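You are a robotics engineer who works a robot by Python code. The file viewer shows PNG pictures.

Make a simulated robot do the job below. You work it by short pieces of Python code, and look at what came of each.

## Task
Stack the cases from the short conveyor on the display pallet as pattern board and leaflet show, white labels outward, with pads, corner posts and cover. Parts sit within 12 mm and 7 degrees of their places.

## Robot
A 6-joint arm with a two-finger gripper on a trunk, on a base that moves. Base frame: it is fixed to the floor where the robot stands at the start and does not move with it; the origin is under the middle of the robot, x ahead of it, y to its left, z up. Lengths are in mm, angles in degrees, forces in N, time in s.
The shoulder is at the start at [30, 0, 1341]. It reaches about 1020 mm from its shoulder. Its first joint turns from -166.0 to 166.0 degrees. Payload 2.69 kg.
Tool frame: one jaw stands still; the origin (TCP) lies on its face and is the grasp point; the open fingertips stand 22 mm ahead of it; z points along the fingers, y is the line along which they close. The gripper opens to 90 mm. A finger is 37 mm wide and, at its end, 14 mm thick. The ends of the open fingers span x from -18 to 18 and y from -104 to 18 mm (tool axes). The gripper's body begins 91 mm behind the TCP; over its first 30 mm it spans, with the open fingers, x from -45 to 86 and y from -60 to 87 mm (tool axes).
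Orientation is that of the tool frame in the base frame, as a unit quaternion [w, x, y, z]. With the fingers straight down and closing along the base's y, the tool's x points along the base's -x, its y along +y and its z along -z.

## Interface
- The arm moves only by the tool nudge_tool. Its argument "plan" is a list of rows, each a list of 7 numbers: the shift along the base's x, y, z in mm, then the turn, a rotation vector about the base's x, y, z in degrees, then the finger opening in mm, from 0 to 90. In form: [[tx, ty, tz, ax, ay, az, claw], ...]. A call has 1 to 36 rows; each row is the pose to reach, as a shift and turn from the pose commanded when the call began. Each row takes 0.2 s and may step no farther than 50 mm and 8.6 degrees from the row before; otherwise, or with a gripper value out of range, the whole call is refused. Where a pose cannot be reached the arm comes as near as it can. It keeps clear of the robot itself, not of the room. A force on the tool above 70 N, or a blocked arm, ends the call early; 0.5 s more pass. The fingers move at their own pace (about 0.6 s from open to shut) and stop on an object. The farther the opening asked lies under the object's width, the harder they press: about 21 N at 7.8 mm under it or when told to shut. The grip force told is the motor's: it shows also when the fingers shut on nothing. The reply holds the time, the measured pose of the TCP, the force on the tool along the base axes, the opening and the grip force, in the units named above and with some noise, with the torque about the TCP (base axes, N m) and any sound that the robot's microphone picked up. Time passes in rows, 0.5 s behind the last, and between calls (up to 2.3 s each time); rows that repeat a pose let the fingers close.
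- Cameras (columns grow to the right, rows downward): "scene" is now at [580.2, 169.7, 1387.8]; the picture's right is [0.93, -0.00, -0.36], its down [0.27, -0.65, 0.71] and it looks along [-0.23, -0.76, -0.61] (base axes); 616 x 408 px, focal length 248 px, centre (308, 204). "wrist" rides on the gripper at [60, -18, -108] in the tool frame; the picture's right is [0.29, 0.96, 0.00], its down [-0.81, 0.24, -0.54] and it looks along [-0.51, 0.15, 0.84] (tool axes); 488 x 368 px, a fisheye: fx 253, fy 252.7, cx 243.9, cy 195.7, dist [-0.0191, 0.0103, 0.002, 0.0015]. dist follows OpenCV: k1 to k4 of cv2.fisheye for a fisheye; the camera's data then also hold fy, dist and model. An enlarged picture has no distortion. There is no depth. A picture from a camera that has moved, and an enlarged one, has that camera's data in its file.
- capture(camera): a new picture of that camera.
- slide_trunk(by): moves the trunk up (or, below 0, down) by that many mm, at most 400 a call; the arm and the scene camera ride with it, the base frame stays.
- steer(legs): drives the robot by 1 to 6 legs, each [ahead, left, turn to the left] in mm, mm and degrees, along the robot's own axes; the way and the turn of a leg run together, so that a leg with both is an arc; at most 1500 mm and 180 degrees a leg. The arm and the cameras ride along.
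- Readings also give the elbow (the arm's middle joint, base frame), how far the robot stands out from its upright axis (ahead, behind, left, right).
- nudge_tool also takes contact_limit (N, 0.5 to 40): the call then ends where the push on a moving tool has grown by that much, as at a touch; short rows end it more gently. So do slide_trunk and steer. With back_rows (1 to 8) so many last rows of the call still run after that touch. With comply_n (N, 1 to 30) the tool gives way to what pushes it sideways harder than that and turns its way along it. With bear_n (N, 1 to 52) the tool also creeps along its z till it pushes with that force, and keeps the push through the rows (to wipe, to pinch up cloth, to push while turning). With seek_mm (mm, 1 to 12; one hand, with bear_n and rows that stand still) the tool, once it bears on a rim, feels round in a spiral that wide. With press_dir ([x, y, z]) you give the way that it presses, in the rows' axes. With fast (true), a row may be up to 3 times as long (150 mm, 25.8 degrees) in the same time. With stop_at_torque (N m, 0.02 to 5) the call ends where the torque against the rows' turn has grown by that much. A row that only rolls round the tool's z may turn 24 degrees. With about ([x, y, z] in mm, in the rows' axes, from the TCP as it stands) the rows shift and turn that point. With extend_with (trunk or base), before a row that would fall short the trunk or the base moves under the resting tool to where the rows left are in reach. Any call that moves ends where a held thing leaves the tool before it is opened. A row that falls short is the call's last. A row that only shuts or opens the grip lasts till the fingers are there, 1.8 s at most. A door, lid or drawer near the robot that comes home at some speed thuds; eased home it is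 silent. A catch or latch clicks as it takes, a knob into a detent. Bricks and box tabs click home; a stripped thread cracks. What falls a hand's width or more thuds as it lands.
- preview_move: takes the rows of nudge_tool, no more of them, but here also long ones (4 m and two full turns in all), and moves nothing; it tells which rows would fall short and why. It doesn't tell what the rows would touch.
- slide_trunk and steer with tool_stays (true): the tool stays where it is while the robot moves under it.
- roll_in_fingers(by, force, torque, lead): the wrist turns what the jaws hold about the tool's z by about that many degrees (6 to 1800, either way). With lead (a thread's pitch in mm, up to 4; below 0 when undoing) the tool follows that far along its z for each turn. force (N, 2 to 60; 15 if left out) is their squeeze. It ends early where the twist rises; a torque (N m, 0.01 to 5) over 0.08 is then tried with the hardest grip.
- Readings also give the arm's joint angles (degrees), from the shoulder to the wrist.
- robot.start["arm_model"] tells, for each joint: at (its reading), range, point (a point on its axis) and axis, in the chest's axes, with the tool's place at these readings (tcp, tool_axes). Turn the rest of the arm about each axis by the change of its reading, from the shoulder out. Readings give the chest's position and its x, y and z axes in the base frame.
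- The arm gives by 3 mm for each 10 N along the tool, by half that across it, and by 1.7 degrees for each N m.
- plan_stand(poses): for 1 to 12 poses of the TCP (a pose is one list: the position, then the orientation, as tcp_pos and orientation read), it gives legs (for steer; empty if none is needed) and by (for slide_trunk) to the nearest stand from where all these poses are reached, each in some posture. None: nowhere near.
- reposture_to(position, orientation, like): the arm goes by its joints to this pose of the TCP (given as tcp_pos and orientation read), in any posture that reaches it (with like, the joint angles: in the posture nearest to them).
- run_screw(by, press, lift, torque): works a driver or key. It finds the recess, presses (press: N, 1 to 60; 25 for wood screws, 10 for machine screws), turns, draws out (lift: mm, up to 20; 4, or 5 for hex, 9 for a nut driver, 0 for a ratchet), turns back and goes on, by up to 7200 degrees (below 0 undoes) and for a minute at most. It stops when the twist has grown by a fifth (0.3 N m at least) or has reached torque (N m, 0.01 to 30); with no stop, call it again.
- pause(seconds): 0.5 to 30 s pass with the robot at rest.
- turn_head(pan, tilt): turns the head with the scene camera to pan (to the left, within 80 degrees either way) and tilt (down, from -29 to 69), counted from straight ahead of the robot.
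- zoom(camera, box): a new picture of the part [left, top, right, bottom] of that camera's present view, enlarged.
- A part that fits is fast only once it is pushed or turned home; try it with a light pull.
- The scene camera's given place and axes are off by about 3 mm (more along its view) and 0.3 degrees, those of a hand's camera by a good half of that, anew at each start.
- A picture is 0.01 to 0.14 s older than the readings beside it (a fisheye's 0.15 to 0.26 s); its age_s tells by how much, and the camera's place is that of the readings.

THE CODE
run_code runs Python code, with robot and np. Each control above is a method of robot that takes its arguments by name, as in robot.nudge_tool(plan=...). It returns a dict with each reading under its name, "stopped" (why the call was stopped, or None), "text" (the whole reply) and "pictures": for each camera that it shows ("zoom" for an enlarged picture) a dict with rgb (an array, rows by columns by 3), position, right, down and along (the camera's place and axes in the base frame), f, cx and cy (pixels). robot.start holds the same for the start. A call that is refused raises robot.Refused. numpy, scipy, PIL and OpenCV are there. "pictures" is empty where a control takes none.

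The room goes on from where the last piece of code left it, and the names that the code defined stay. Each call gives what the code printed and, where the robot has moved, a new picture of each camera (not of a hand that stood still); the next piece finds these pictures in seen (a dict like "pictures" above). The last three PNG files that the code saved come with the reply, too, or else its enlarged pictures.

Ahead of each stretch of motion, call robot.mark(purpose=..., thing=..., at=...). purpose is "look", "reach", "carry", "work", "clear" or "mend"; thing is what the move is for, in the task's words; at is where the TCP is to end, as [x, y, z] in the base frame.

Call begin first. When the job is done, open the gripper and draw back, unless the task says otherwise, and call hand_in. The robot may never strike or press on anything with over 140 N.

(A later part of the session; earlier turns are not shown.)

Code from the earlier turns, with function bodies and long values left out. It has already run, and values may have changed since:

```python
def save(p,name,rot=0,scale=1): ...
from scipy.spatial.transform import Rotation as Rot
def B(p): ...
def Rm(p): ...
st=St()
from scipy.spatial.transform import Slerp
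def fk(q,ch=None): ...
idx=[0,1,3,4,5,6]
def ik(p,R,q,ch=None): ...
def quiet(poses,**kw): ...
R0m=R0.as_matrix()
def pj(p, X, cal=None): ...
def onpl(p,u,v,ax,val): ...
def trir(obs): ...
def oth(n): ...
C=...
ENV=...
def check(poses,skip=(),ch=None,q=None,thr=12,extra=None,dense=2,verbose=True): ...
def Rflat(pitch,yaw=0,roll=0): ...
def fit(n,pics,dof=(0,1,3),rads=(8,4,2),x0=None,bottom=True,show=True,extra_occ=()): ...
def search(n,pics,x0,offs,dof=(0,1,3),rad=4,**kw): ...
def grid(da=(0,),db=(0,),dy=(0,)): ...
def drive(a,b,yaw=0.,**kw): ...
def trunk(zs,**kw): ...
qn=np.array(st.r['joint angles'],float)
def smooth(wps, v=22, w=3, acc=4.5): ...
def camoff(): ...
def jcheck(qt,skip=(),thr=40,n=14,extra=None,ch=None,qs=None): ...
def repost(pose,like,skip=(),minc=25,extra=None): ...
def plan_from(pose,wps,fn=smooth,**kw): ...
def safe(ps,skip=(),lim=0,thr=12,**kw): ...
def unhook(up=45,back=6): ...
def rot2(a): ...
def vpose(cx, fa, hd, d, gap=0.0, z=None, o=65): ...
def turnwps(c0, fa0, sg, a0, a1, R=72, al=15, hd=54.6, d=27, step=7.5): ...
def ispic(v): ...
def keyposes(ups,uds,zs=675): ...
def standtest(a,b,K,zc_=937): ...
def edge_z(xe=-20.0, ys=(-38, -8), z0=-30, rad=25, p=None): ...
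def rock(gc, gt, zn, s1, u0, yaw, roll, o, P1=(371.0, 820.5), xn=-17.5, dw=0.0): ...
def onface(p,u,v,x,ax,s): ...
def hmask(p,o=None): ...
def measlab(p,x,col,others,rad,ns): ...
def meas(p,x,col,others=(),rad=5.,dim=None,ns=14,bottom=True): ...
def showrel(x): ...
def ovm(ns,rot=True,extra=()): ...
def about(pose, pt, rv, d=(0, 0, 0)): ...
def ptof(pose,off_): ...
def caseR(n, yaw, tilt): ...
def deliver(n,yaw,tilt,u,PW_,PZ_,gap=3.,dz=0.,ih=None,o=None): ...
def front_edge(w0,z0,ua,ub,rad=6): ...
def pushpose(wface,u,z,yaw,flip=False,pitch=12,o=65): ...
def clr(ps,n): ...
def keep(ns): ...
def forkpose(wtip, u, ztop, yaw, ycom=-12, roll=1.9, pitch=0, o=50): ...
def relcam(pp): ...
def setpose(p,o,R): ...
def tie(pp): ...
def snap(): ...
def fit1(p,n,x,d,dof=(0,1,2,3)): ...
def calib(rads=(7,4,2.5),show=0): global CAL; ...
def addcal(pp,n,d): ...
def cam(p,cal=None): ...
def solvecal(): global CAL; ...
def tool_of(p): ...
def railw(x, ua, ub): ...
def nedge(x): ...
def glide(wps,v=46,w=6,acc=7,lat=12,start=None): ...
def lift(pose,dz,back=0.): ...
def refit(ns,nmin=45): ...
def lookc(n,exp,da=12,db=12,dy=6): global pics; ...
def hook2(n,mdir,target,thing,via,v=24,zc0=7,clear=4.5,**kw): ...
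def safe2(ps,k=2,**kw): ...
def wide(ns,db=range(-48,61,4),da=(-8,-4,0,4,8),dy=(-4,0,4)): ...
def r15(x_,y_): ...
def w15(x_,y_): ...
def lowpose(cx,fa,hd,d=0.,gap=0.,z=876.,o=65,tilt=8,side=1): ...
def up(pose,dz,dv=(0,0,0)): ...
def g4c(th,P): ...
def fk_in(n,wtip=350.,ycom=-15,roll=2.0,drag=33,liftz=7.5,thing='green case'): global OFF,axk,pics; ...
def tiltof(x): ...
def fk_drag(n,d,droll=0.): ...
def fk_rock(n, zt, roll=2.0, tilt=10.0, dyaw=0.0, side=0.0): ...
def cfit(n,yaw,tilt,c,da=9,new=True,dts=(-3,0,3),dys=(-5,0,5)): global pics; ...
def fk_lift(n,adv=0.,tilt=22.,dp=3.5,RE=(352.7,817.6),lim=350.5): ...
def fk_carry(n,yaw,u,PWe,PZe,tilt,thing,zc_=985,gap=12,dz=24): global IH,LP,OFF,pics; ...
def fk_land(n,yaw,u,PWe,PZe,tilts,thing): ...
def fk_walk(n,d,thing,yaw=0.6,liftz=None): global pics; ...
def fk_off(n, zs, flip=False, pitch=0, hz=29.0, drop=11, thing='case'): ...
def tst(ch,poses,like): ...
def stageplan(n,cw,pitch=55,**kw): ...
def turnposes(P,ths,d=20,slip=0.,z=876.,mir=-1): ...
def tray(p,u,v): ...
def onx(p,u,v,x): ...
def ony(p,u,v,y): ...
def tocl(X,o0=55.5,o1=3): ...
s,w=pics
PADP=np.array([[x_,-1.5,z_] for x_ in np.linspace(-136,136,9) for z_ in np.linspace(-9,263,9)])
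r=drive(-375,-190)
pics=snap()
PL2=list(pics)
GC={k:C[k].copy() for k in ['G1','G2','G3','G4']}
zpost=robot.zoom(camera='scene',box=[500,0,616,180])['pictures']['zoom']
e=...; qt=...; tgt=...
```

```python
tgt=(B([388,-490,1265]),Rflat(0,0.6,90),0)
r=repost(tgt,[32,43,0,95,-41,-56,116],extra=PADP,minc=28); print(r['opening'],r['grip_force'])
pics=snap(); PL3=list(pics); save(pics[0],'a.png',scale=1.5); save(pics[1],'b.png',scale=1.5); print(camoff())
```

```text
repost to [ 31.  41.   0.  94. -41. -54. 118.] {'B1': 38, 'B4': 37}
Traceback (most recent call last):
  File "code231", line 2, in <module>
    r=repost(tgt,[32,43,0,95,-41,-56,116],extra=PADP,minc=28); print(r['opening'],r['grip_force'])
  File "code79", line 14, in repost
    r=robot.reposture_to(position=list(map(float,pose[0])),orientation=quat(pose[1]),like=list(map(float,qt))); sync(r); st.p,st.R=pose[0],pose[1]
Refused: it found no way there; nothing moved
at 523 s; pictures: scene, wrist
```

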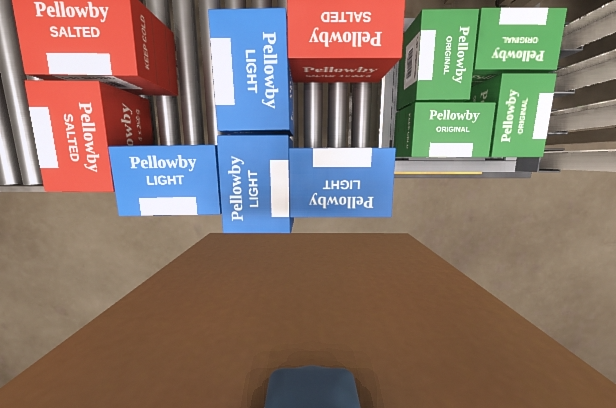

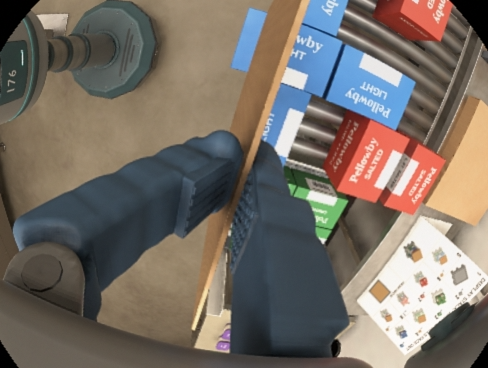

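```python
def jpath(qt,q0_=None,ch=None,n=25):
    q0_=qn if q0_ is None else q0_
    P=np.array([Rm(fk(q0_+(qt-q0_)*s_,ch)[0]) for s_ in np.linspace(0,1,n)]); a,b=P[0],P[-1]; d=(b-a)/np.linalg.norm(b-a)
    return round(min(a[2],b[2])-P[:,2].min()), round(np.linalg.norm(np.cross(P-a,d),axis=1).max())
for wt in (280,330,388):
  for ut in (-490,-530):
    for zt in (1160,1200,1240):
        qt,e=ik(B([wt,ut,zt]),Rflat(0,0.6,90),[32,43,0,95,-41,-56,116]); nr=jcheck(qt,thr=150,extra=PADP,n=30); k=min(nr,key=nr.get)
        print(wt,ut,zt,jpath(qt),k,nr[k],nr.get('posts'))
```

```text
280 -490 1160 (23, 133) R2 12 36
280 -490 1200 (29, 131) R2 18 47
280 -490 1240 (40, 129) B3 31 64
280 -530 1160 (17, 135) posts 7 7
280 -530 1200 (23, 132) R2 24 29
280 -530 1240 (34, 131) B3 33 50
330 -490 1160 (16, 113) R2 0 51
330 -490 1200 (24, 111) R2 16 62
330 -490 1240 (37, 109) B1 31 78
330 -530 1160 (10, 115) R2 4 22
330 -530 1200 (17, 113) R2 20 41
330 -530 1240 (31, 112) B1 36 61
388 -490 1160 (9, 91) R2 6 65
388 -490 1200 (18, 89) R2 21 76
388 -490 1240 (33, 89) B1 32 91
388 -530 1160 (4, 94) R2 9 37
388 -530 1200 (11, 92) R2 22 55
388 -530 1240 (28, 91) B1 35 74
at 523 s; pictures: none, as the robot has not moved
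```

```python
tgt=(B([388,-515,1228]),Rflat(0,0.6,90),0)
try:
    r=repost(tgt,[32,43,0,95,-41,-56,116],extra=PADP,minc=26); print(r['opening'],r['grip_force'])
    pics=snap(); PL3=list(pics); save(pics[0],'a.png',scale=1.5); save(pics[1],'b.png',scale=1.5); print(camoff())
except robot.Refused as ex: print('refused',ex)
```

```text
repost to [ 33.  46.   0.  92. -43. -56. 117.] {'B1': 36, 'R2': 34, 'B4': 33}
refused it found no way there; nothing moved
at 523 s; pictures: scene, wrist
```

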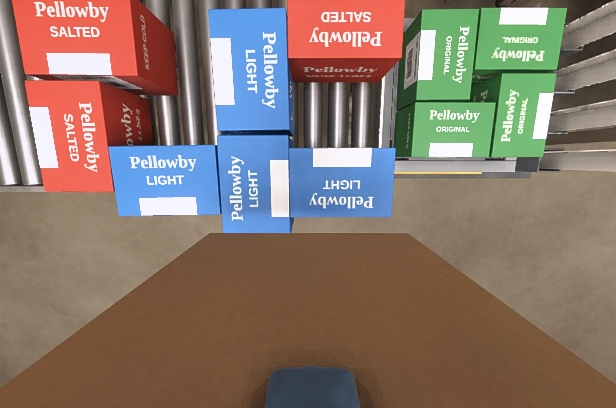

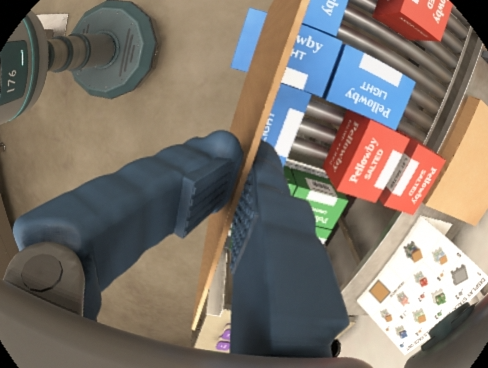

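```python
def rows_of(ps):
    return [[*map(float,p-st.p),*map(float,np.degrees((R*st.R.inv()).as_rotvec())),float(o)] for p,R,o in ps]
r=robot.preview_move(plan=rows_of([tgt])); print(r['text'])
```

```text
every row is in reach
at 523 s; pictures: scene, wrist
```

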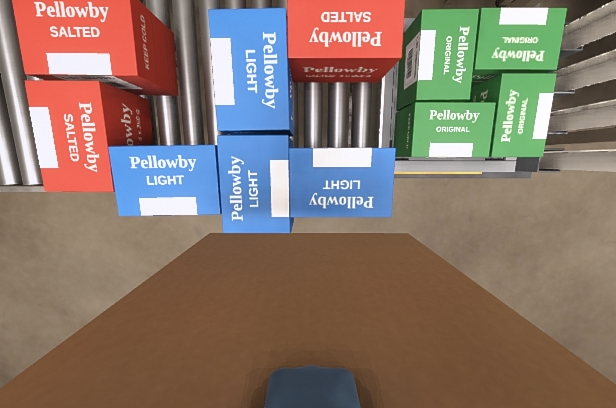

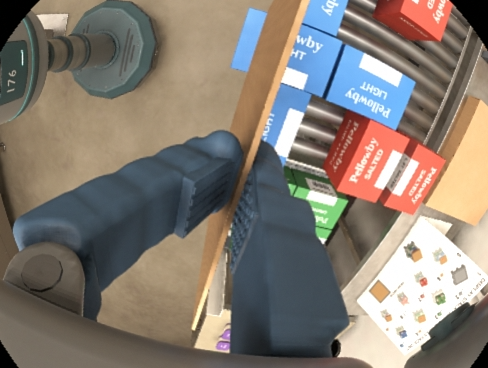

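```python
from scipy.optimize import least_squares
def through(tgt,like,n=26,zb=0.,s4=.68,ch=None,q0_=None,start=None):
    # rows that bend the wrist through its straight position with the forearm roll held still
    q0_=qn if q0_ is None else q0_; p0,R0_,o0=start or (st.p,st.R,st.o)
    qt,e=ik(tgt[0],tgt[1],like,ch); assert e<1
    pf,Rf=fk(q0_,ch); dp=p0-pf; dR=(R0_*Rot.from_matrix(Rf).inv()).as_rotvec()
    wt=np.minimum(1,np.minimum(np.arange(n)+.5,n-np.arange(n)-.5)/4.); S=np.cumsum(wt)/wt.sum(); out=[]; Q=[]; x=q0_[[0,1,3]].copy()
    sc=q0_[5]/(q0_[5]-qt[5])
    for s_ in S:
        a=np.clip(s_/max(sc-.14,.05),0,1); a=a*a*(3-2*a); b=np.clip((s_-sc-.09)/(1-sc-.09),0,1); b=b*b*(2-b)
        j4=q0_[4]*(1-a)+qt[4]*b; j5=q0_[5]+(qt[5]-q0_[5])*s_
        r0=q0_[6]+q0_[4]*np.cos(np.radians(q0_[5])); r1=qt[6]+qt[4]*np.cos(np.radians(qt[5])); j6=r0+(r1-r0)*s_-j4*np.cos(np.radians(j5))
        pt=pf+(tgt[0]-pf)*s_+[0,0,zb*np.sin(np.pi*s_)]
        mk=lambda x:np.array([x[0],x[1],0,x[2],j4,j5,j6])
        x=least_squares(lambda x:fk(mk(x),ch)[0]-pt,x).x; q=mk(x); p,R=fk(q,ch); Q.append(q)
        out.append((p+dp*(1-s_),Rot.from_rotvec(dR*(1-s_))*Rot.from_matrix(R),o0+(tgt[2]-o0)*s_))
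    out[-1]=tgt; return out,np.array(Q)
tgt=(B([380,-496,1135]),Rflat(0,0.6,90),0)
pa,Q=through(tgt,[32,43,0,95,-41,-56,116],n=26,zb=25)
prev=(st.p,st.R)
for (p,R,o),q in zip(pa,Q):
    X=(R.apply(PADP)+p)@R0m
    print(q[idx].round().astype(int),Rm(p).round(),round(np.linalg.norm(p-prev[0])),round(np.degrees((R*prev[1].inv()).magnitude()),1),X.min(0).round()); prev=(p,R)
c_=check(pa,extra=PADP,thr=80); print(robot.preview_move(plan=rows_of(pa))['text'])
```

```text
[-4 40 57  0 82 93] [ 324. -142. 1260.] 2 0.5 [ 321. -278.  997.]
[-3 39 59  0 80 93] [ 325. -148. 1260.] 6 1.6 [ 323. -284.  996.]
[-3 38 62  0 76 93] [ 326. -158. 1258.] 10 2.7 [ 322. -294.  995.]
[-1 35 66  0 70 93] [ 329. -172. 1256.] 14 3.8 [ 321. -308.  994.]
[ 0 33 71  0 63 93] [ 331. -188. 1254.] 17 4.4 [ 320. -324.  995.]
[ 1 31 76  0 57 93] [ 334. -205. 1251.] 17 4.4 [ 319. -341.  996.]
[ 3 29 80  0 50 93] [ 336. -221. 1249.] 17 4.4 [ 318. -360.  999.]
[ 4 28 84  0 43 93] [ 339. -237. 1245.] 17 4.4 [ 317. -380. 1003.]
[ 5 27 87  0 37 93] [ 341. -253. 1242.] 17 4.4 [ 317. -400. 1008.]
[ 7 26 91  0 30 93] [ 344. -269. 1238.] 17 4.3 [ 316. -420. 1013.]
[ 8 26 94  0 23 93] [ 347. -285. 1233.] 17 4.3 [ 315. -442. 1019.]
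[ 9 26 96  0 17 93] [ 349. -302. 1228.] 17 4.2 [ 315. -463. 1026.]
[10 26 99  0 10 93] [ 352. -318. 1223.] 17 4.2 [ 315. -485. 1032.]
[ 12  27 101   0   3  93] [ 354. -334. 1217.] 17 4.1 [ 315. -507. 1039.]
[ 13  28 103   0  -3  93] [ 357. -350. 1210.] 18 4.1 [ 315. -529. 1047.]
[ 14  29 104   0 -10  93] [ 359. -366. 1203.] 18 4.1 [ 315. -551. 1054.]
[ 15  31 105   0 -17  93] [ 362. -383. 1196.] 18 4.0 [ 315. -574. 1062.]
[ 17  33 106  -3 -23  95] [ 365. -399. 1188.] 18 4.0 [ 316. -593. 1069.]
[ 19  35 106  -7 -30  99] [ 367. -415. 1180.] 18 4.0 [ 320. -609. 1075.]
[ 21  38 106 -13 -37 103] [ 370. -431. 1171.] 19 4.3 [ 327. -620. 1081.]
[ 24  41 104 -19 -43 106] [ 372. -447. 1163.] 19 4.8 [ 336. -627. 1089.]
[ 27  45 102 -26 -50 109] [ 375. -464. 1153.] 19 5.4 [ 347. -630. 1099.]
[ 29  48  99 -31 -56 110] [ 377. -478. 1145.] 16 5.3 [ 358. -630. 1111.]
[ 31  51  97 -35 -60 110] [ 379. -488. 1140.] 12 4.2 [ 366. -630. 1122.]
[ 32  53  95 -37 -63 109] [ 380. -494. 1136.] 7 2.7 [ 370. -630. 1131.]
[ 32  54  94 -38 -64 109] [ 380. -496. 1135.] 2 0.9 [ 370. -632. 1134.]
rows 26 ikerr 0.0 jmargin 32 minJ5 3 maxdq 7 qend [ 32.  54.   0.  94. -38. -64. 109.] near {'B1': (61.5, 'load', 3), 'B2': (63.7, 'load', 1), 'B4': (73.2, 'load', 7), 'B3': (59.5, 'load', 3)}
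every row is in reach
at 523 s; pictures: scene, wrist
```

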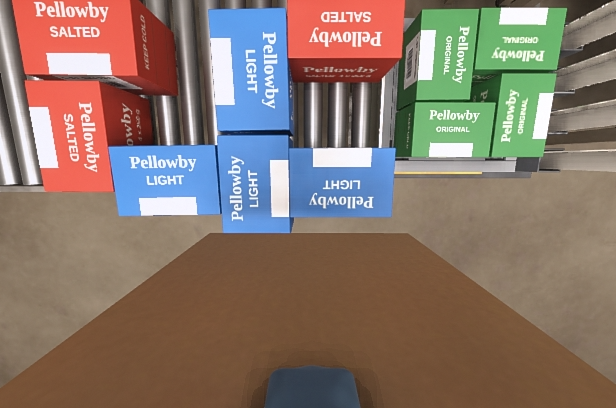

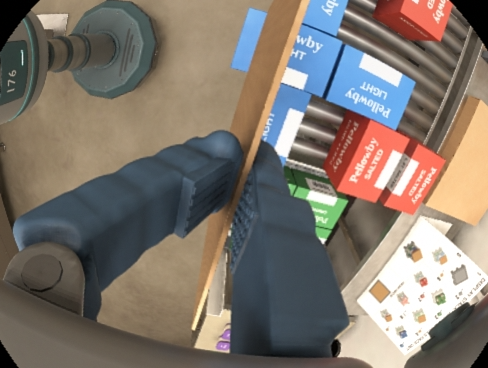

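```python
r=quiet(pa); print(r['joint angles'],r['chest position'][2])
pics=snap(); PL3=list(pics); save(pics[0],'a.png',scale=1.5); save(pics[1],'b.png',scale=1.5); print(camoff())
```

```text
tcp [ 381.2 -497.4 1133.7] cmd [ 380. -496. 1135.] F [-0.1 -0.4 -0.2] T [ 13.  39. -30.] o 3.0 g 18.0 
[32.0, 53.3, 0.0, 94.9, -37.0, -63.7, 108.7] 1223.2
[0.9 1.5 1.5]
at 529 s; pictures: scene, wrist, a.png, b.png
```

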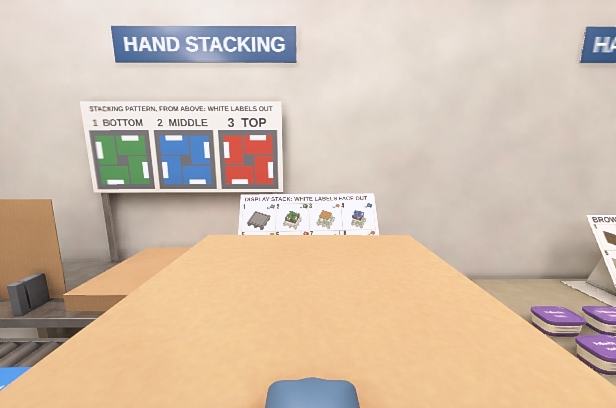

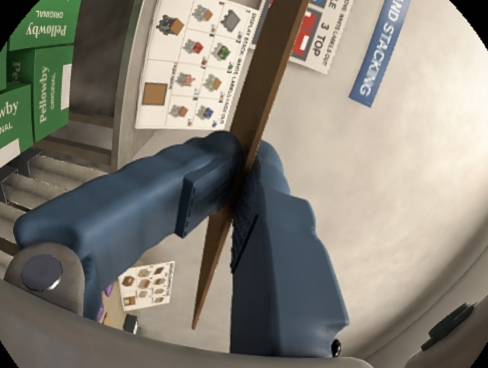

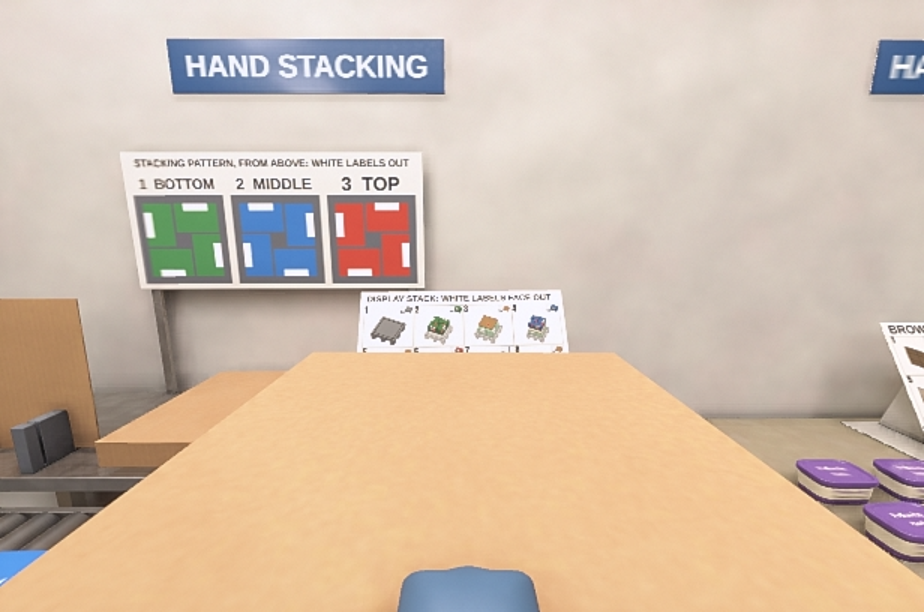

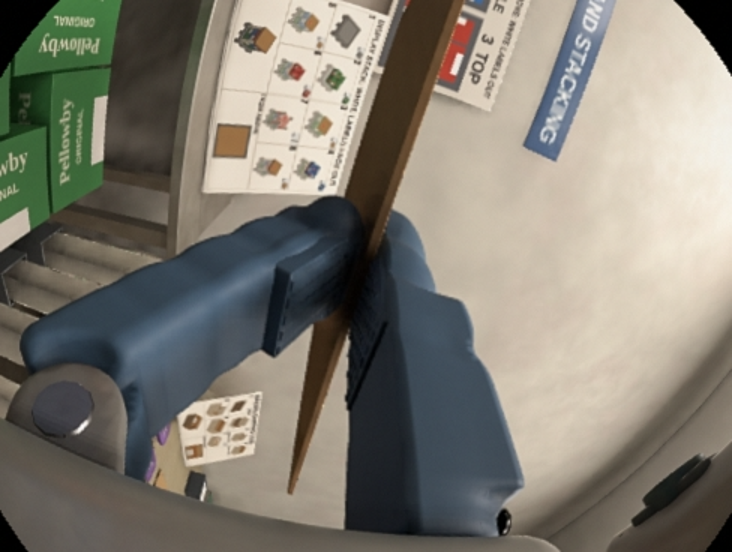

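```python
print(Rm(st.p), st.o, qn)
raw=[robot.capture(camera=c)['pictures'][c] for c in ('scene','wrist')]
T_,Rt_=tool_of(raw[1]); print('scene cam in tool',(Rt_.T@(Rm(raw[0]['position'])-T_)).round(1),(Rt_.T@Rm(raw[0]['along'])).round(3))
T2,Rt2=tool_of(PL2[1]); print('before',(Rt2.T@(Rm(PL2[0]['position'])-T2)).round(1),(Rt2.T@Rm(PL2[0]['along'])).round(3))
im=np.hstack([PL2[0]['rgb'][330:,230:400],raw[0]['rgb'][330:,230:400]]); save(im,'a.png',scale=3)
zz=robot.zoom(camera='wrist',box=[190,100,310,220])['pictures']['zoom']; save(zz,'b.png',scale=1.5)
```

```text
[ 380. -496. 1135.] 0 [ 32.   53.3   0.   94.9 -37.  -63.7 108.7]
scene cam in tool [  1.8 100.3 -67.9] [ 0.  -0.2  1. ]
before [  1.4  99.2 -69.1] [ 0.  -0.2  1. ]
at 529 s; pictures: a.png, b.png
```

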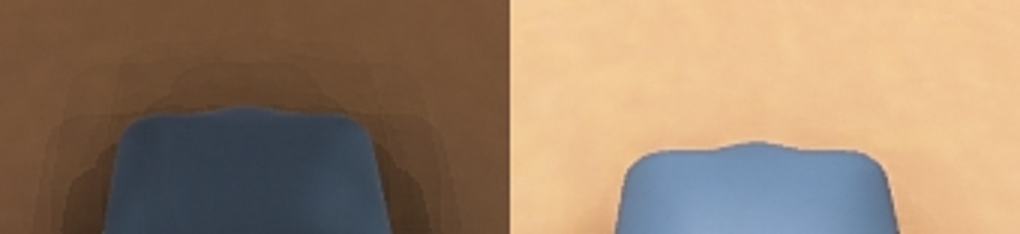

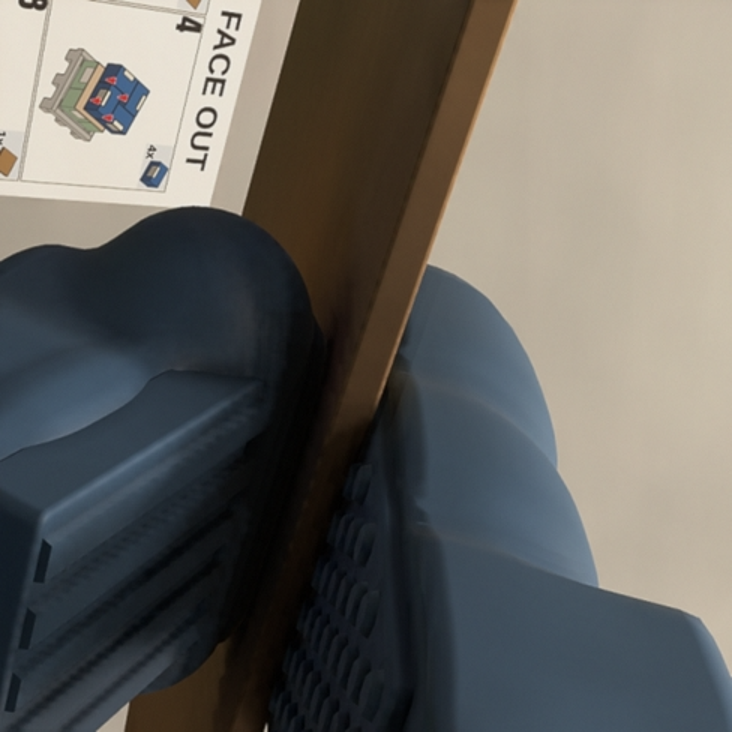

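```python
with np.printoptions(precision=4,suppress=True):
    for nm,pp in (('now',raw),('before',PL2)):
        T2,Rt2=tool_of(pp[1]); print(nm,(Rt2.T@(Rm(pp[0]['position'])-T2)),(Rt2.T@Rm(pp[0]['along'])),(Rt2.T@Rm(pp[0]['down'])))
print({k:v for k,v in st.r.items() if k not in('pictures','text')})
for pp in (raw,PL3):
    print('cover corner',pj(pp[0],[851,76,920.6])*1.5,'seen (96,442); pad2 top right',pj(pp[0],[933,154,1133])*1.5,'seen (77,299); cover far left',pj(pp[0],[1171,77,920.6])*1.5,'seen (217,372)')
```

```text
now [  1.7526 100.2652 -67.9129] [ 0.003  -0.1734  0.9849] [-0.0015 -0.9849 -0.1734]
before [  1.4208  99.1801 -69.1212] [ 0.0017 -0.1747  0.9846] [-0.0011 -0.9846 -0.1746]
{'stopped': None, 'time': 529.2, 'tcp_pos': [-208.5, -591.0, 1133.7], 'orientation': [0.676, 0.678, 0.203, 0.205], 'force': [-0.4, -0.1, -0.2], 'ft_torque': [0.04, 0.01, -0.03], 'opening': 3.0, 'grip_force': 18.0, 'joint angles': [32.0, 53.3, 0.0, 94.9, -37.0, -63.7, 108.7], 'elbow': [-341.4, -157.5, 1435.3], "joints allow a turn about the tool's z of": [60.0, -280.0], 'trunk travel left (down, up)': [-293.0, 247.0], 'robot x, y, heading': [-370.8, 216.1, -57.5], 'stands out': [786.0, 270.0, 270.0, 361.0], 'chest position': [-362.6, 213.8, 1223.2], 'chest axes': [[0.5413, -0.8408, -0.0035], [0.8408, 0.5413, 0.0018], [0.0004, -0.0039, 1.0]], 'head pan, tilt': [0.0, 10.0]}
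cover corner [[ 96.2 440.1]] seen (96,442); pad2 top right [[ 73.6 297.3]] seen (77,299); cover far left [[224.3 368.4]] seen (217,372)
cover corner [[ 96.1 439.4]] seen (96,442); pad2 top right [[ 73.4 296.8]] seen (77,299); cover far left [[224.1 367.9]] seen (217,372)
at 529 s; pictures: none, as the robot has not moved
```

```python
r=trunk(937)
pics=snap(); PL4=list(pics); print(camoff()); 
for k in GC: print(k,fit(k,pics,rads=(6,3,2),show=False).round(1),[len(meas(p,C[k],'G',oth(k),2)) for p in pics]); C[k]=GC[k].copy()
ovm(['G1','G2','G3','G4'],rot=False)
```

```text
chest z 937.3 tcp [ 380.6 -496.2  848.3] F [-0.6  0.3 -0.8] 
[1.7 1.  0.1]
G1 [ 479.2 -437.5  734.     1.1    0.     0. ] [0, 41]
G2 [ 624.3 -550.7  734.   179.7    0.     0. ] [0, 14]
G3 [ 585.6 -413.8  734.   -83.6    0.     0. ] [0, 15]
G4 [ 508.5 -580.8  734.    89.7    0.     0. ] [0, 26]
at 533 s; pictures: scene, wrist, a.png, b.png
```

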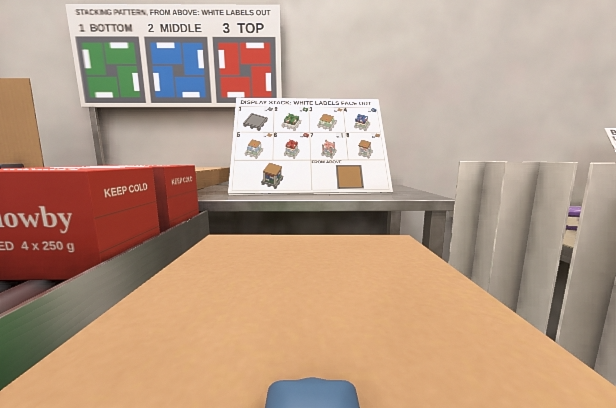

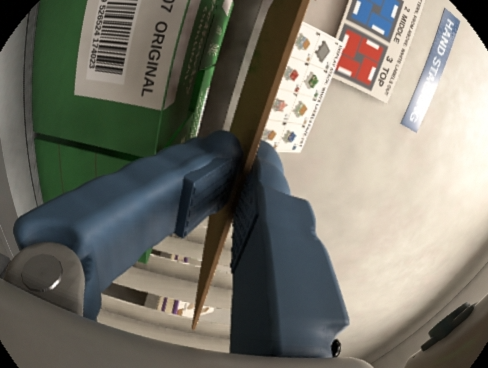

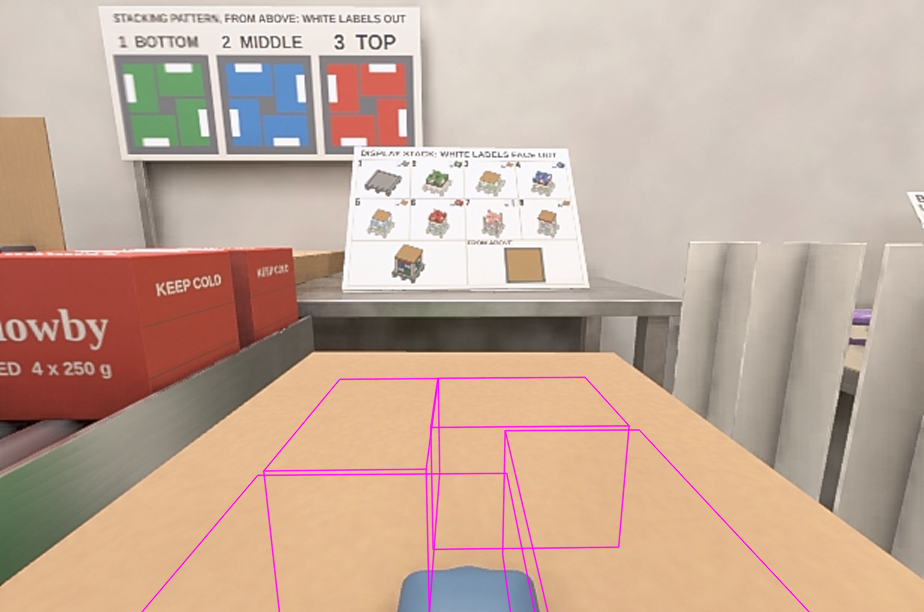

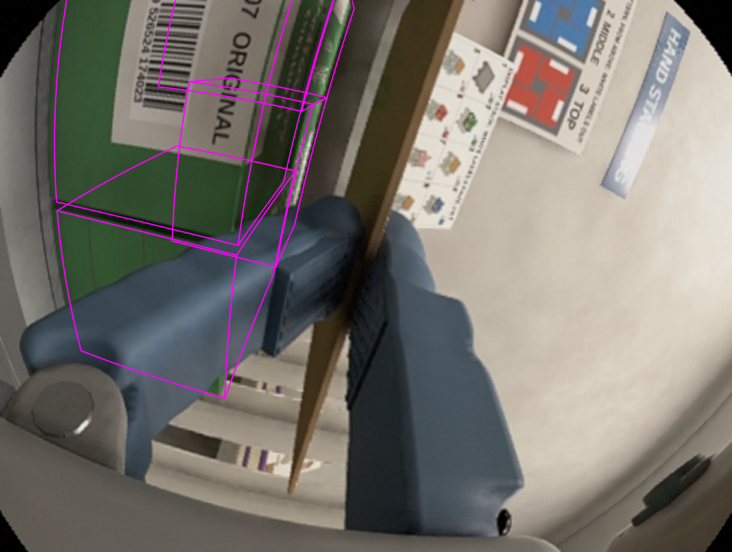

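```python
for k in ('G1','G4'):
    x=search(k,[pics[1]],GC[k],grid((-6,-3,0,3),(-3,0,3)),dof=(0,1,2,3)); C[k]=GC[k].copy()
s=pics[0]
for zz_ in (846,843,840,837):
    Pn=[onpl(s,u/1.5,v/1.5,2,zz_) for u,v in [(312,352.5),(615,353),(0,585),(923,594)]]; print(zz_,[p[:2].round(1).tolist() for p in Pn],round(Pn[0][1]-Pn[1][1],1),round(Pn[2][1]-Pn[3][1],1))
T_,Rt_=tool_of(pics[1]); print(T_, Rot.from_matrix(Rt_@(R0m.T@Rflat(0,0.6,90).as_matrix()).T).as_rotvec()*57.3)
print(ony(pics[1],292/1.5,493/1.5,-1.5),ony(pics[1],462/1.5,0/1.5,0),onx(pics[1],292/1.5,493/1.5,-135))
```

```text
G1 [ 480.3 -437.9  733.     0.7    0.     0. ] n [39] med 0.17 inl 0.93
G4 [ 509.7 -582.5  732.6   89.2    0.     0. ] n [26] med 0.13 inl 0.97
846 [[633.7, -362.1], [630.4, -628.6], [410.4, -359.0], [407.1, -625.9]] 266.4 266.9
843 [[643.2, -358.1], [639.8, -632.6], [413.2, -354.9], [409.7, -629.8]] 274.4 274.9
840 [[652.6, -354.2], [649.1, -636.6], [415.9, -350.8], [412.4, -633.8]] 282.4 282.9
837 [[662.1, -350.2], [658.5, -640.6], [418.7, -346.8], [415.1, -637.7]] 290.4 290.9
[ 378.9 -497.2  848.2] [ 0.3  0.  -0.3]
[-129.6   -1.5  -12.1] [91.8  0.   3.5] [-135.    -1.    -9.4]
at 533 s; pictures: none, as the robot has not moved
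```

```python
Rl=Rflat(0,1.9,90); l1=(B([404,-501,812]),Rl,0); l2=(B([406,-501,796]),Rl,0)
pa=glide([l1],v=16,acc=5); pb=plan_from(pa[-1],[l2],v=5,acc=3)
pa=smooth([(B([400,-500,822]),Rflat(0,1.6,90),0),l2],v=9,acc=3); check(pa,thr=15)
r=quiet(pa+[pa[-1]]*2)
pics=snap(); print(camoff()); ovm(['G1','G2','G3','G4'],rot=False)
zz=robot.zoom(camera='wrist',box=[170,0,330,200])['pictures']['zoom']; save(zz,'z0.png',scale=1.5)
```

```text
rows 10 ikerr 0.0 jmargin 52 minJ5 63 maxdq 2 qend [ 31.  62.   0.  85. -38. -63. 109.] near {'G1': (3.9, 'fix', 9), 'G4': (12.7, 'fix', 9)}
tcp [ 405.7 -499.5  796.9] cmd [ 406. -501.  796.] F [-0.3  0.4 -0.4] T [-20.  61.  10.] o 3.0 g 18.2 
[ 1.7  1.  -0.1]
at 536 s; pictures: scene, wrist, a.png, b.png, z0.png
```

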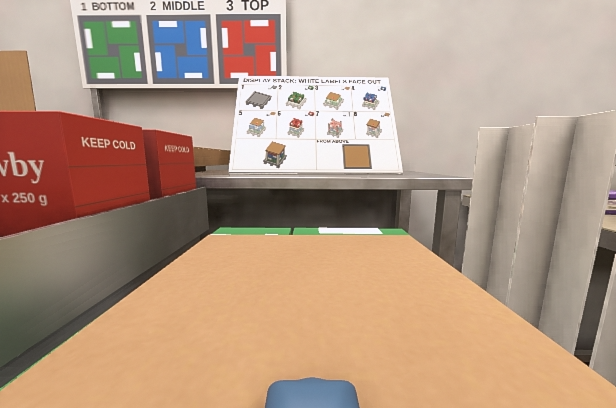

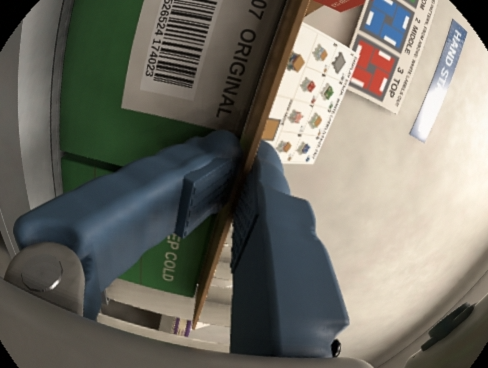

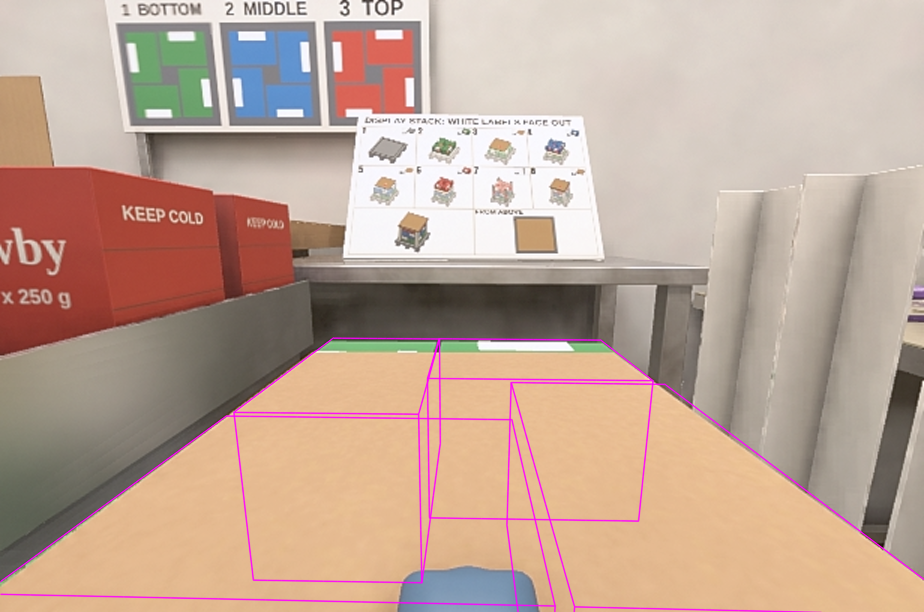

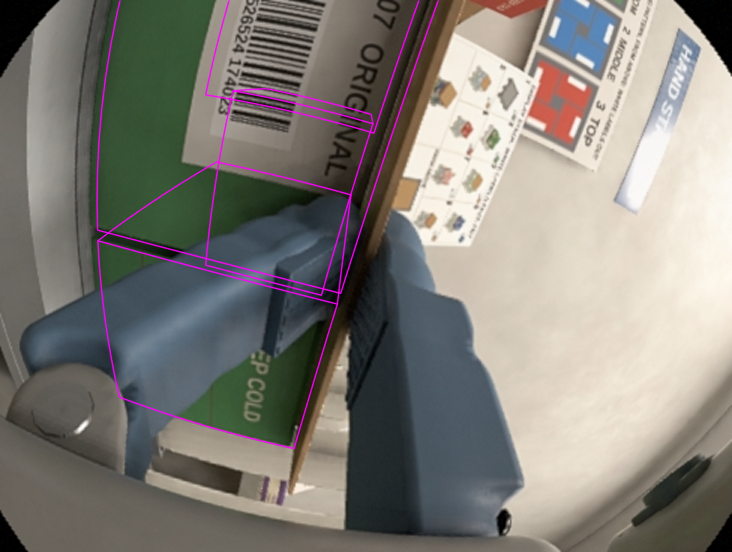

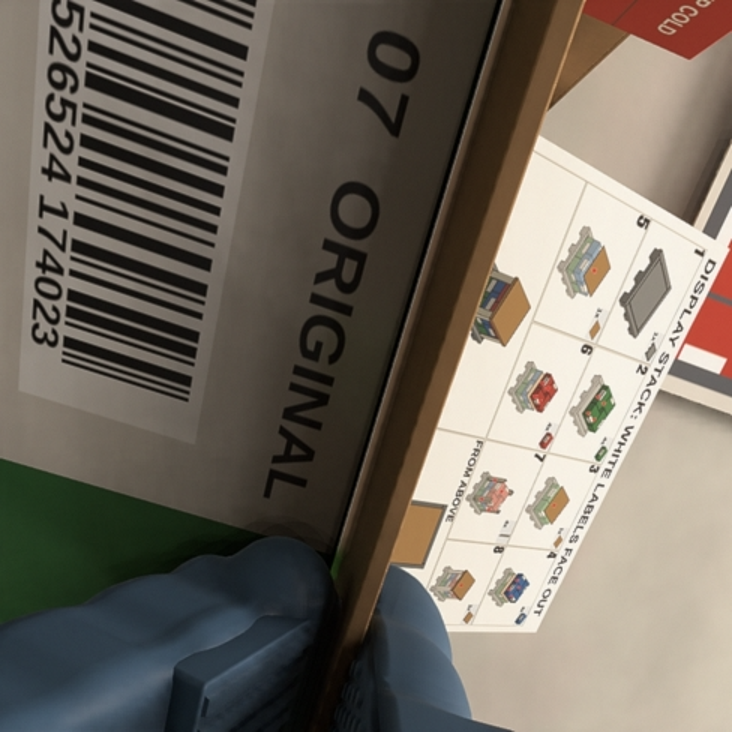

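```python
OFF=camoff(); cur=(st.p,st.R,10)
pp=pushpose(387,-497.5,793,0.6,pitch=0); Rh=Slerp([0,1],Rot.concatenate([st.R,pp[1]]))
robot.mark(purpose='clear',thing='pad',at=list(map(float,pp[0])))
p0=[cur,cur]; pa=plan_from(cur,[up(cur,0.5,[-22,0,0]),(B([362,-498,797]),Rh(.08),16),(B([357,-478,795]),Rh(.6),48),pp],fn=glide,v=30,w=8,acc=7)
C['PAD']=np.array([531.,-497,792.7,0.6,0,0]); pd_=C.pop('PAD'); ENV['pad1']=(pd_,np.array([272.,272.,3.])); print(clr(pa,'pad1')); safe(pa,skip=('pad1',),thr=20)
r=quiet(p0+pa)
pics=snap(); print(camoff()); ovm(['G1','G2','G3','G4'],rot=True,extra=[ENV['pad1']])
```

```text
[1, 0, 2, 9, 13, 15, 17, 17, 17, 16, 16, 14, 11, 10, 11, 8, 8, 7]
rows 18 ikerr 0.0 jmargin 44 minJ5 64 maxdq 8 qend [ 32.  59.   0.  95. -42. -70.  17.] near {'G1': (4.5, 'fix', 0), 'G4': (12.8, 'fix', 0)}
tcp [ 363.3 -463.2  792.6] cmd [ 363.4 -463.5  792.9] F [ 0.8 -0.1 -0.1] T [14.  3. 20.] o 64.1 g 0.2 
[ 1.8  0.4 -0.5]
at 540 s; pictures: scene, wrist, a.png, b.png
```

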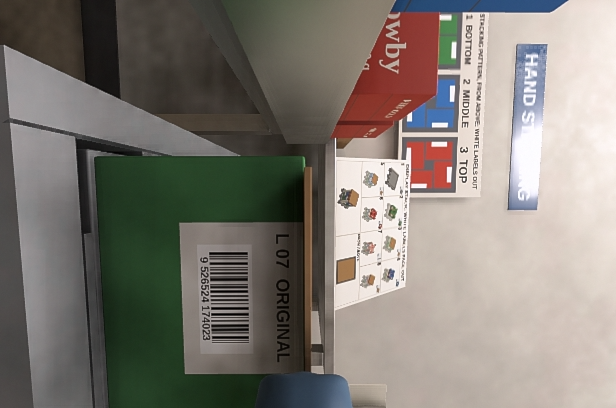

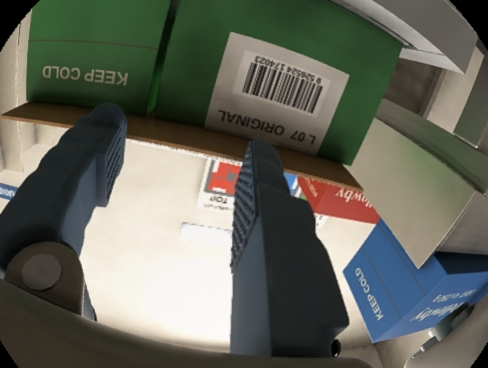

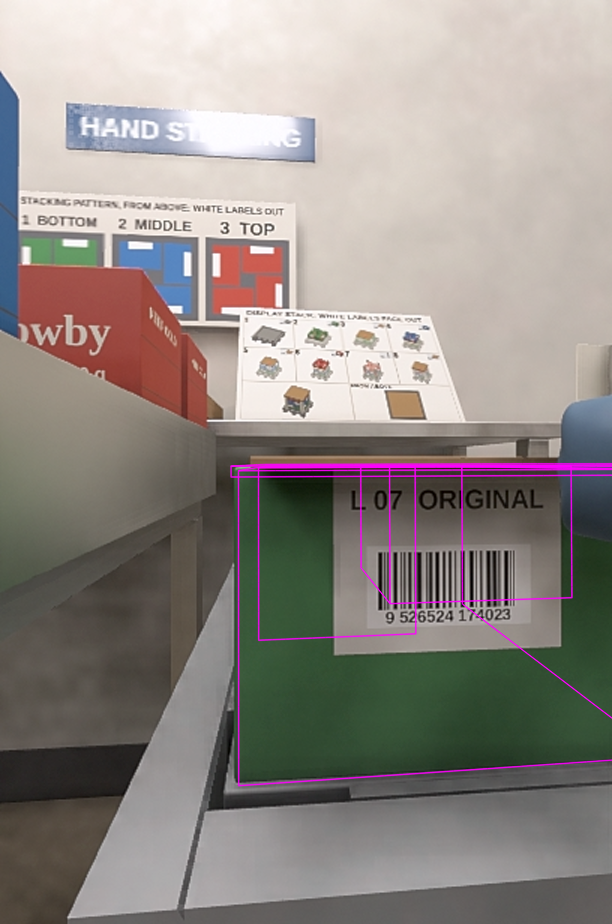

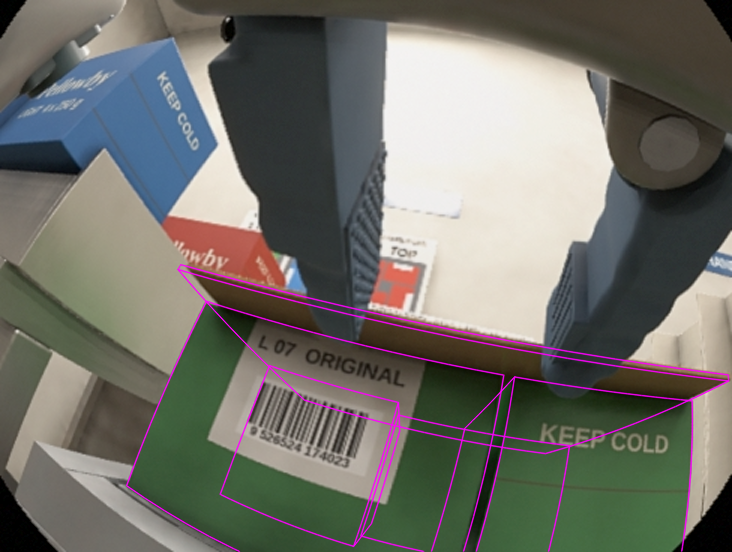

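```python
GN={}
for k in ('G1','G4'):
    GN[k]=search(k,pics,GC[k],grid((-6,-3,0,3),(-3,0,3)),dof=(0,1,2,3)).copy(); C[k]=GC[k].copy()
s,w=pics
z1=robot.zoom(camera='wrist',box=[0,90,70,140])['pictures']['zoom']; z2=robot.zoom(camera='wrist',box=[320,140,390,200])['pictures']['zoom']; z3=robot.zoom(camera='scene',box=[270,135,350,195])['pictures']['zoom']
save(z1,'z0.png'); save(z2,'z1.png'); save(z3,'z2.png')
```

```text
G1 [ 485.3 -441.7  733.2   -0.6    0.     0. ] n [45, 52] med 0.19 inl 0.98
G4 [ 513.  -583.1  734.5   90.6    0.     0. ] n [28] med 0.06 inl 1.0
at 540 s; pictures: z0.png, z1.png, z2.png
```

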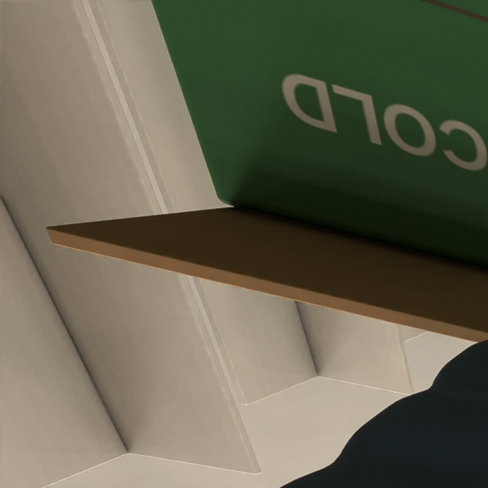

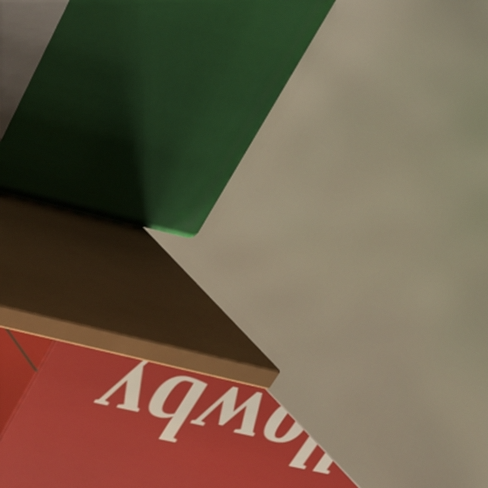

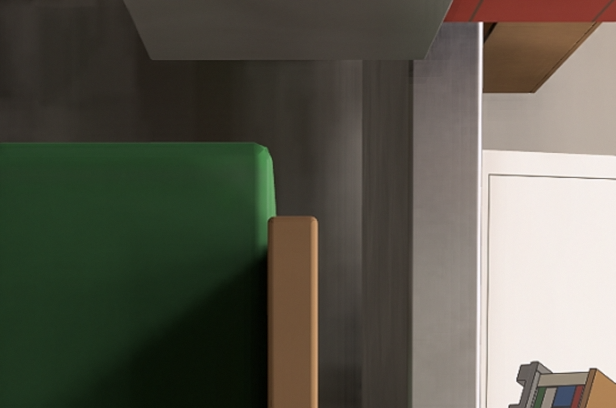

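```python
print('left corner',trir([(z2,279,371),(z3,268,216)]), 'left top',trir([(z2,269,388),(z3,318,216)]))
for zz_ in (791.5,792.5): print(onpl(z2,279,371,2,zz_),onpl(z2,144,228,2,zz_),onpl(z2,196,237,2,zz_),'|',onpl(z1,47,228,2,zz_),onpl(z1,235,206,2,zz_),onpl(z1,219,203,2,zz_))
```

```text
left corner (array([ 391.8, -367.5,  793.7]), [array([-6.1,  4.1]), array([-12.7,  -6.9])]) left top (array([ 391.8, -367.5,  796.5]), [array([-7.4,  5.3]), array([-16. ,  -8.4])])
[ 388.6 -370.1  791.5] [ 427.7 -369.2  791.5] [ 429.4 -359.2  791.5] | [ 394.8 -635.1  791.5] [ 428.9 -634.5  791.5] [ 428.3 -636.7  791.5]
[ 390.8 -368.   792.5] [ 430.5 -367.1  792.5] [ 432.3 -356.9  792.5] | [ 397.1 -637.5  792.5] [ 431.8 -636.9  792.5] [ 431.2 -639.2  792.5]
at 540 s; pictures: none, as the robot has not moved
```

```python
OFF=camoff()
pp=pushpose(429.3,-495,794,0.8,pitch=0); pa=smooth([pp],v=8,acc=3); print(clr(pa,'G1'),clr(pa,'G4'))
robot.mark(purpose='work',thing='push the pad flush',at=list(map(float,pp[0]))); r=quiet(pa+[pa[-1]])
pics=snap(); print(camoff())
z1=robot.zoom(camera='wrist',box=[0,100,70,150])['pictures']['zoom']; z2=robot.zoom(camera='wrist',box=[320,140,390,200])['pictures']['zoom']; z3=robot.zoom(camera='scene',box=[270,120,350,180])['pictures']['zoom']
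save(z1,'z0.png'); save(z2,'z1.png'); save(z3,'z2.png')
```

```text
[43, 38, 31, 23, 16, 9, 5, 3] [42, 38, 30, 22, 14, 7, 3, 1]
tcp [ 404.9 -461.1  793.5] cmd [ 405.7 -461.7  793.5] F [-0.3  0.2 -0.1] T [-22. -34.  30.] o 64.1 g 0.1 
[ 1.5 -0.9 -0.3]
at 542 s; pictures: scene, wrist, z0.png, z1.png, z2.png
```

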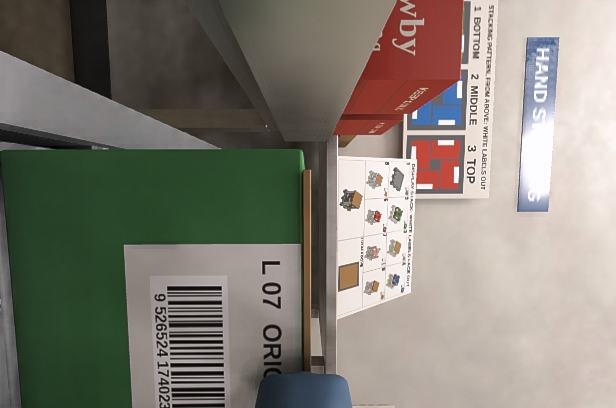

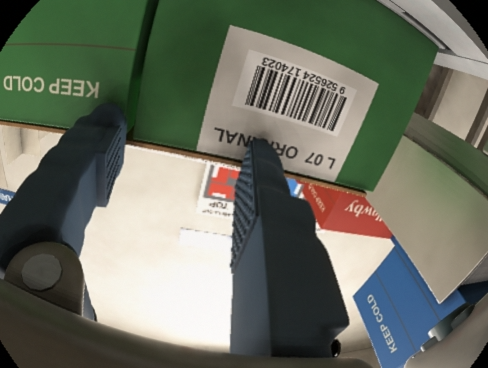

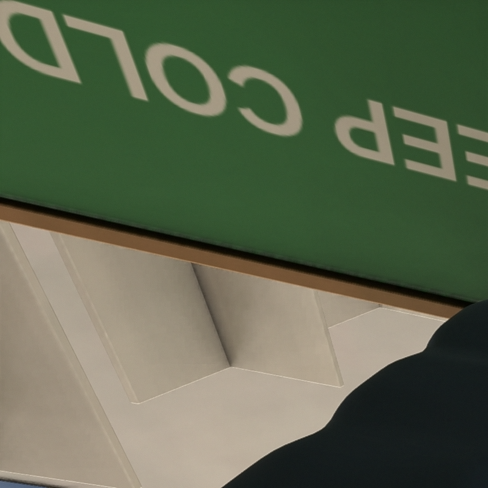

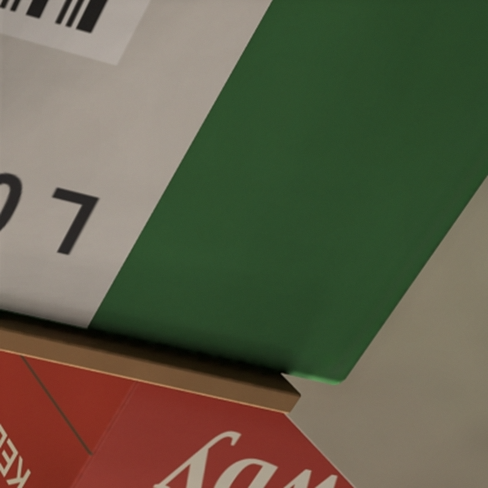

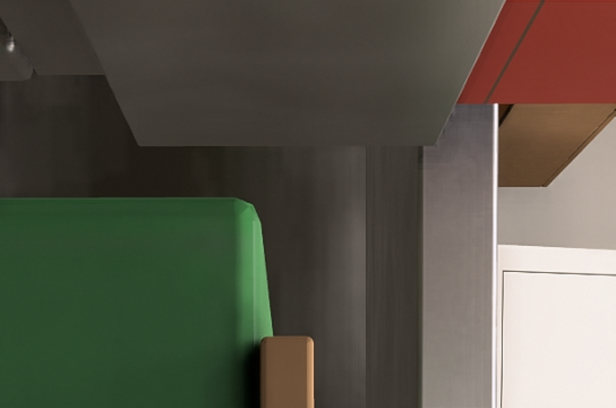

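```python
print(onpl(z2,301,394,2,792.5),onpl(z2,282,374,2,792.5),onpl(z2,343,382,2,792.5))
ENV['pad1']=(np.array([564.,-499,794,0.7,0,0]),np.array([270.,270.,3.]))
for k in ('B1','B2','B3','B4'): C[k][2]=879.3
x=C['B3']; print(x); cur=(st.p,st.R,st.o)
pre=forkpose(312,x[1],821-9,3.5,ycom=-14,roll=2.5)
pa=glide([up(cur,2,[-70,8,0]),(B([283,-370,797]),pre[1],55),(B([277,-250,796]),pre[1],50),pre],v=42,acc=8); safe2(pa,1,thr=25,lim=5)
robot.mark(purpose='reach',thing='blue case at the rail',at=list(map(float,pre[0]))); r=quiet(pa)
pics=snap(); OFF=camoff(); print(OFF)
for n in ('B3','B1'): search(n,pics,C[n],grid((-6,-3,0,3,6),(-6,-3,0,3,6),(-2,0,2)),dof=(0,1,2,3))
ovm(['B3','B1','B2'])
```

```text
[ 427.4 -365.8  792.5] [ 431.9 -365.7  792.5] [ 433.5 -355.3  792.5]
[ 379.7 -191.5  879.3  180.8    0.     0. ]
rows 14 ikerr 0.0 jmargin 21 minJ5 67 maxdq 6 qend [  1.  51.   0. 125.  -5. -86.   3.] near {'pad1': (11.6, 'mov', 0), 'G1': (15.4, 'mov', 0), 'G4': (13.7, 'mov', 0), 'B3': (14.1, 'fix', 13)}
tcp [ 289.  -181.   794.9] cmd [ 289.7 -180.6  794.7] F [0.6 0.1 0.3] T [-28.  66. -20.] o 50.0 g 0.0 
[ 1.9  0.9 -1. ]
B3 [ 384.6 -193.   879.9  180.7    0.     0. ] n [8, 14] med 0.14 inl 1.0
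B1 [376.1 -55.1 879.6  90.6   0.    0. ] n [21, 33] med 0.14 inl 0.98
at 546 s; pictures: scene, wrist, a.png, b.png
```

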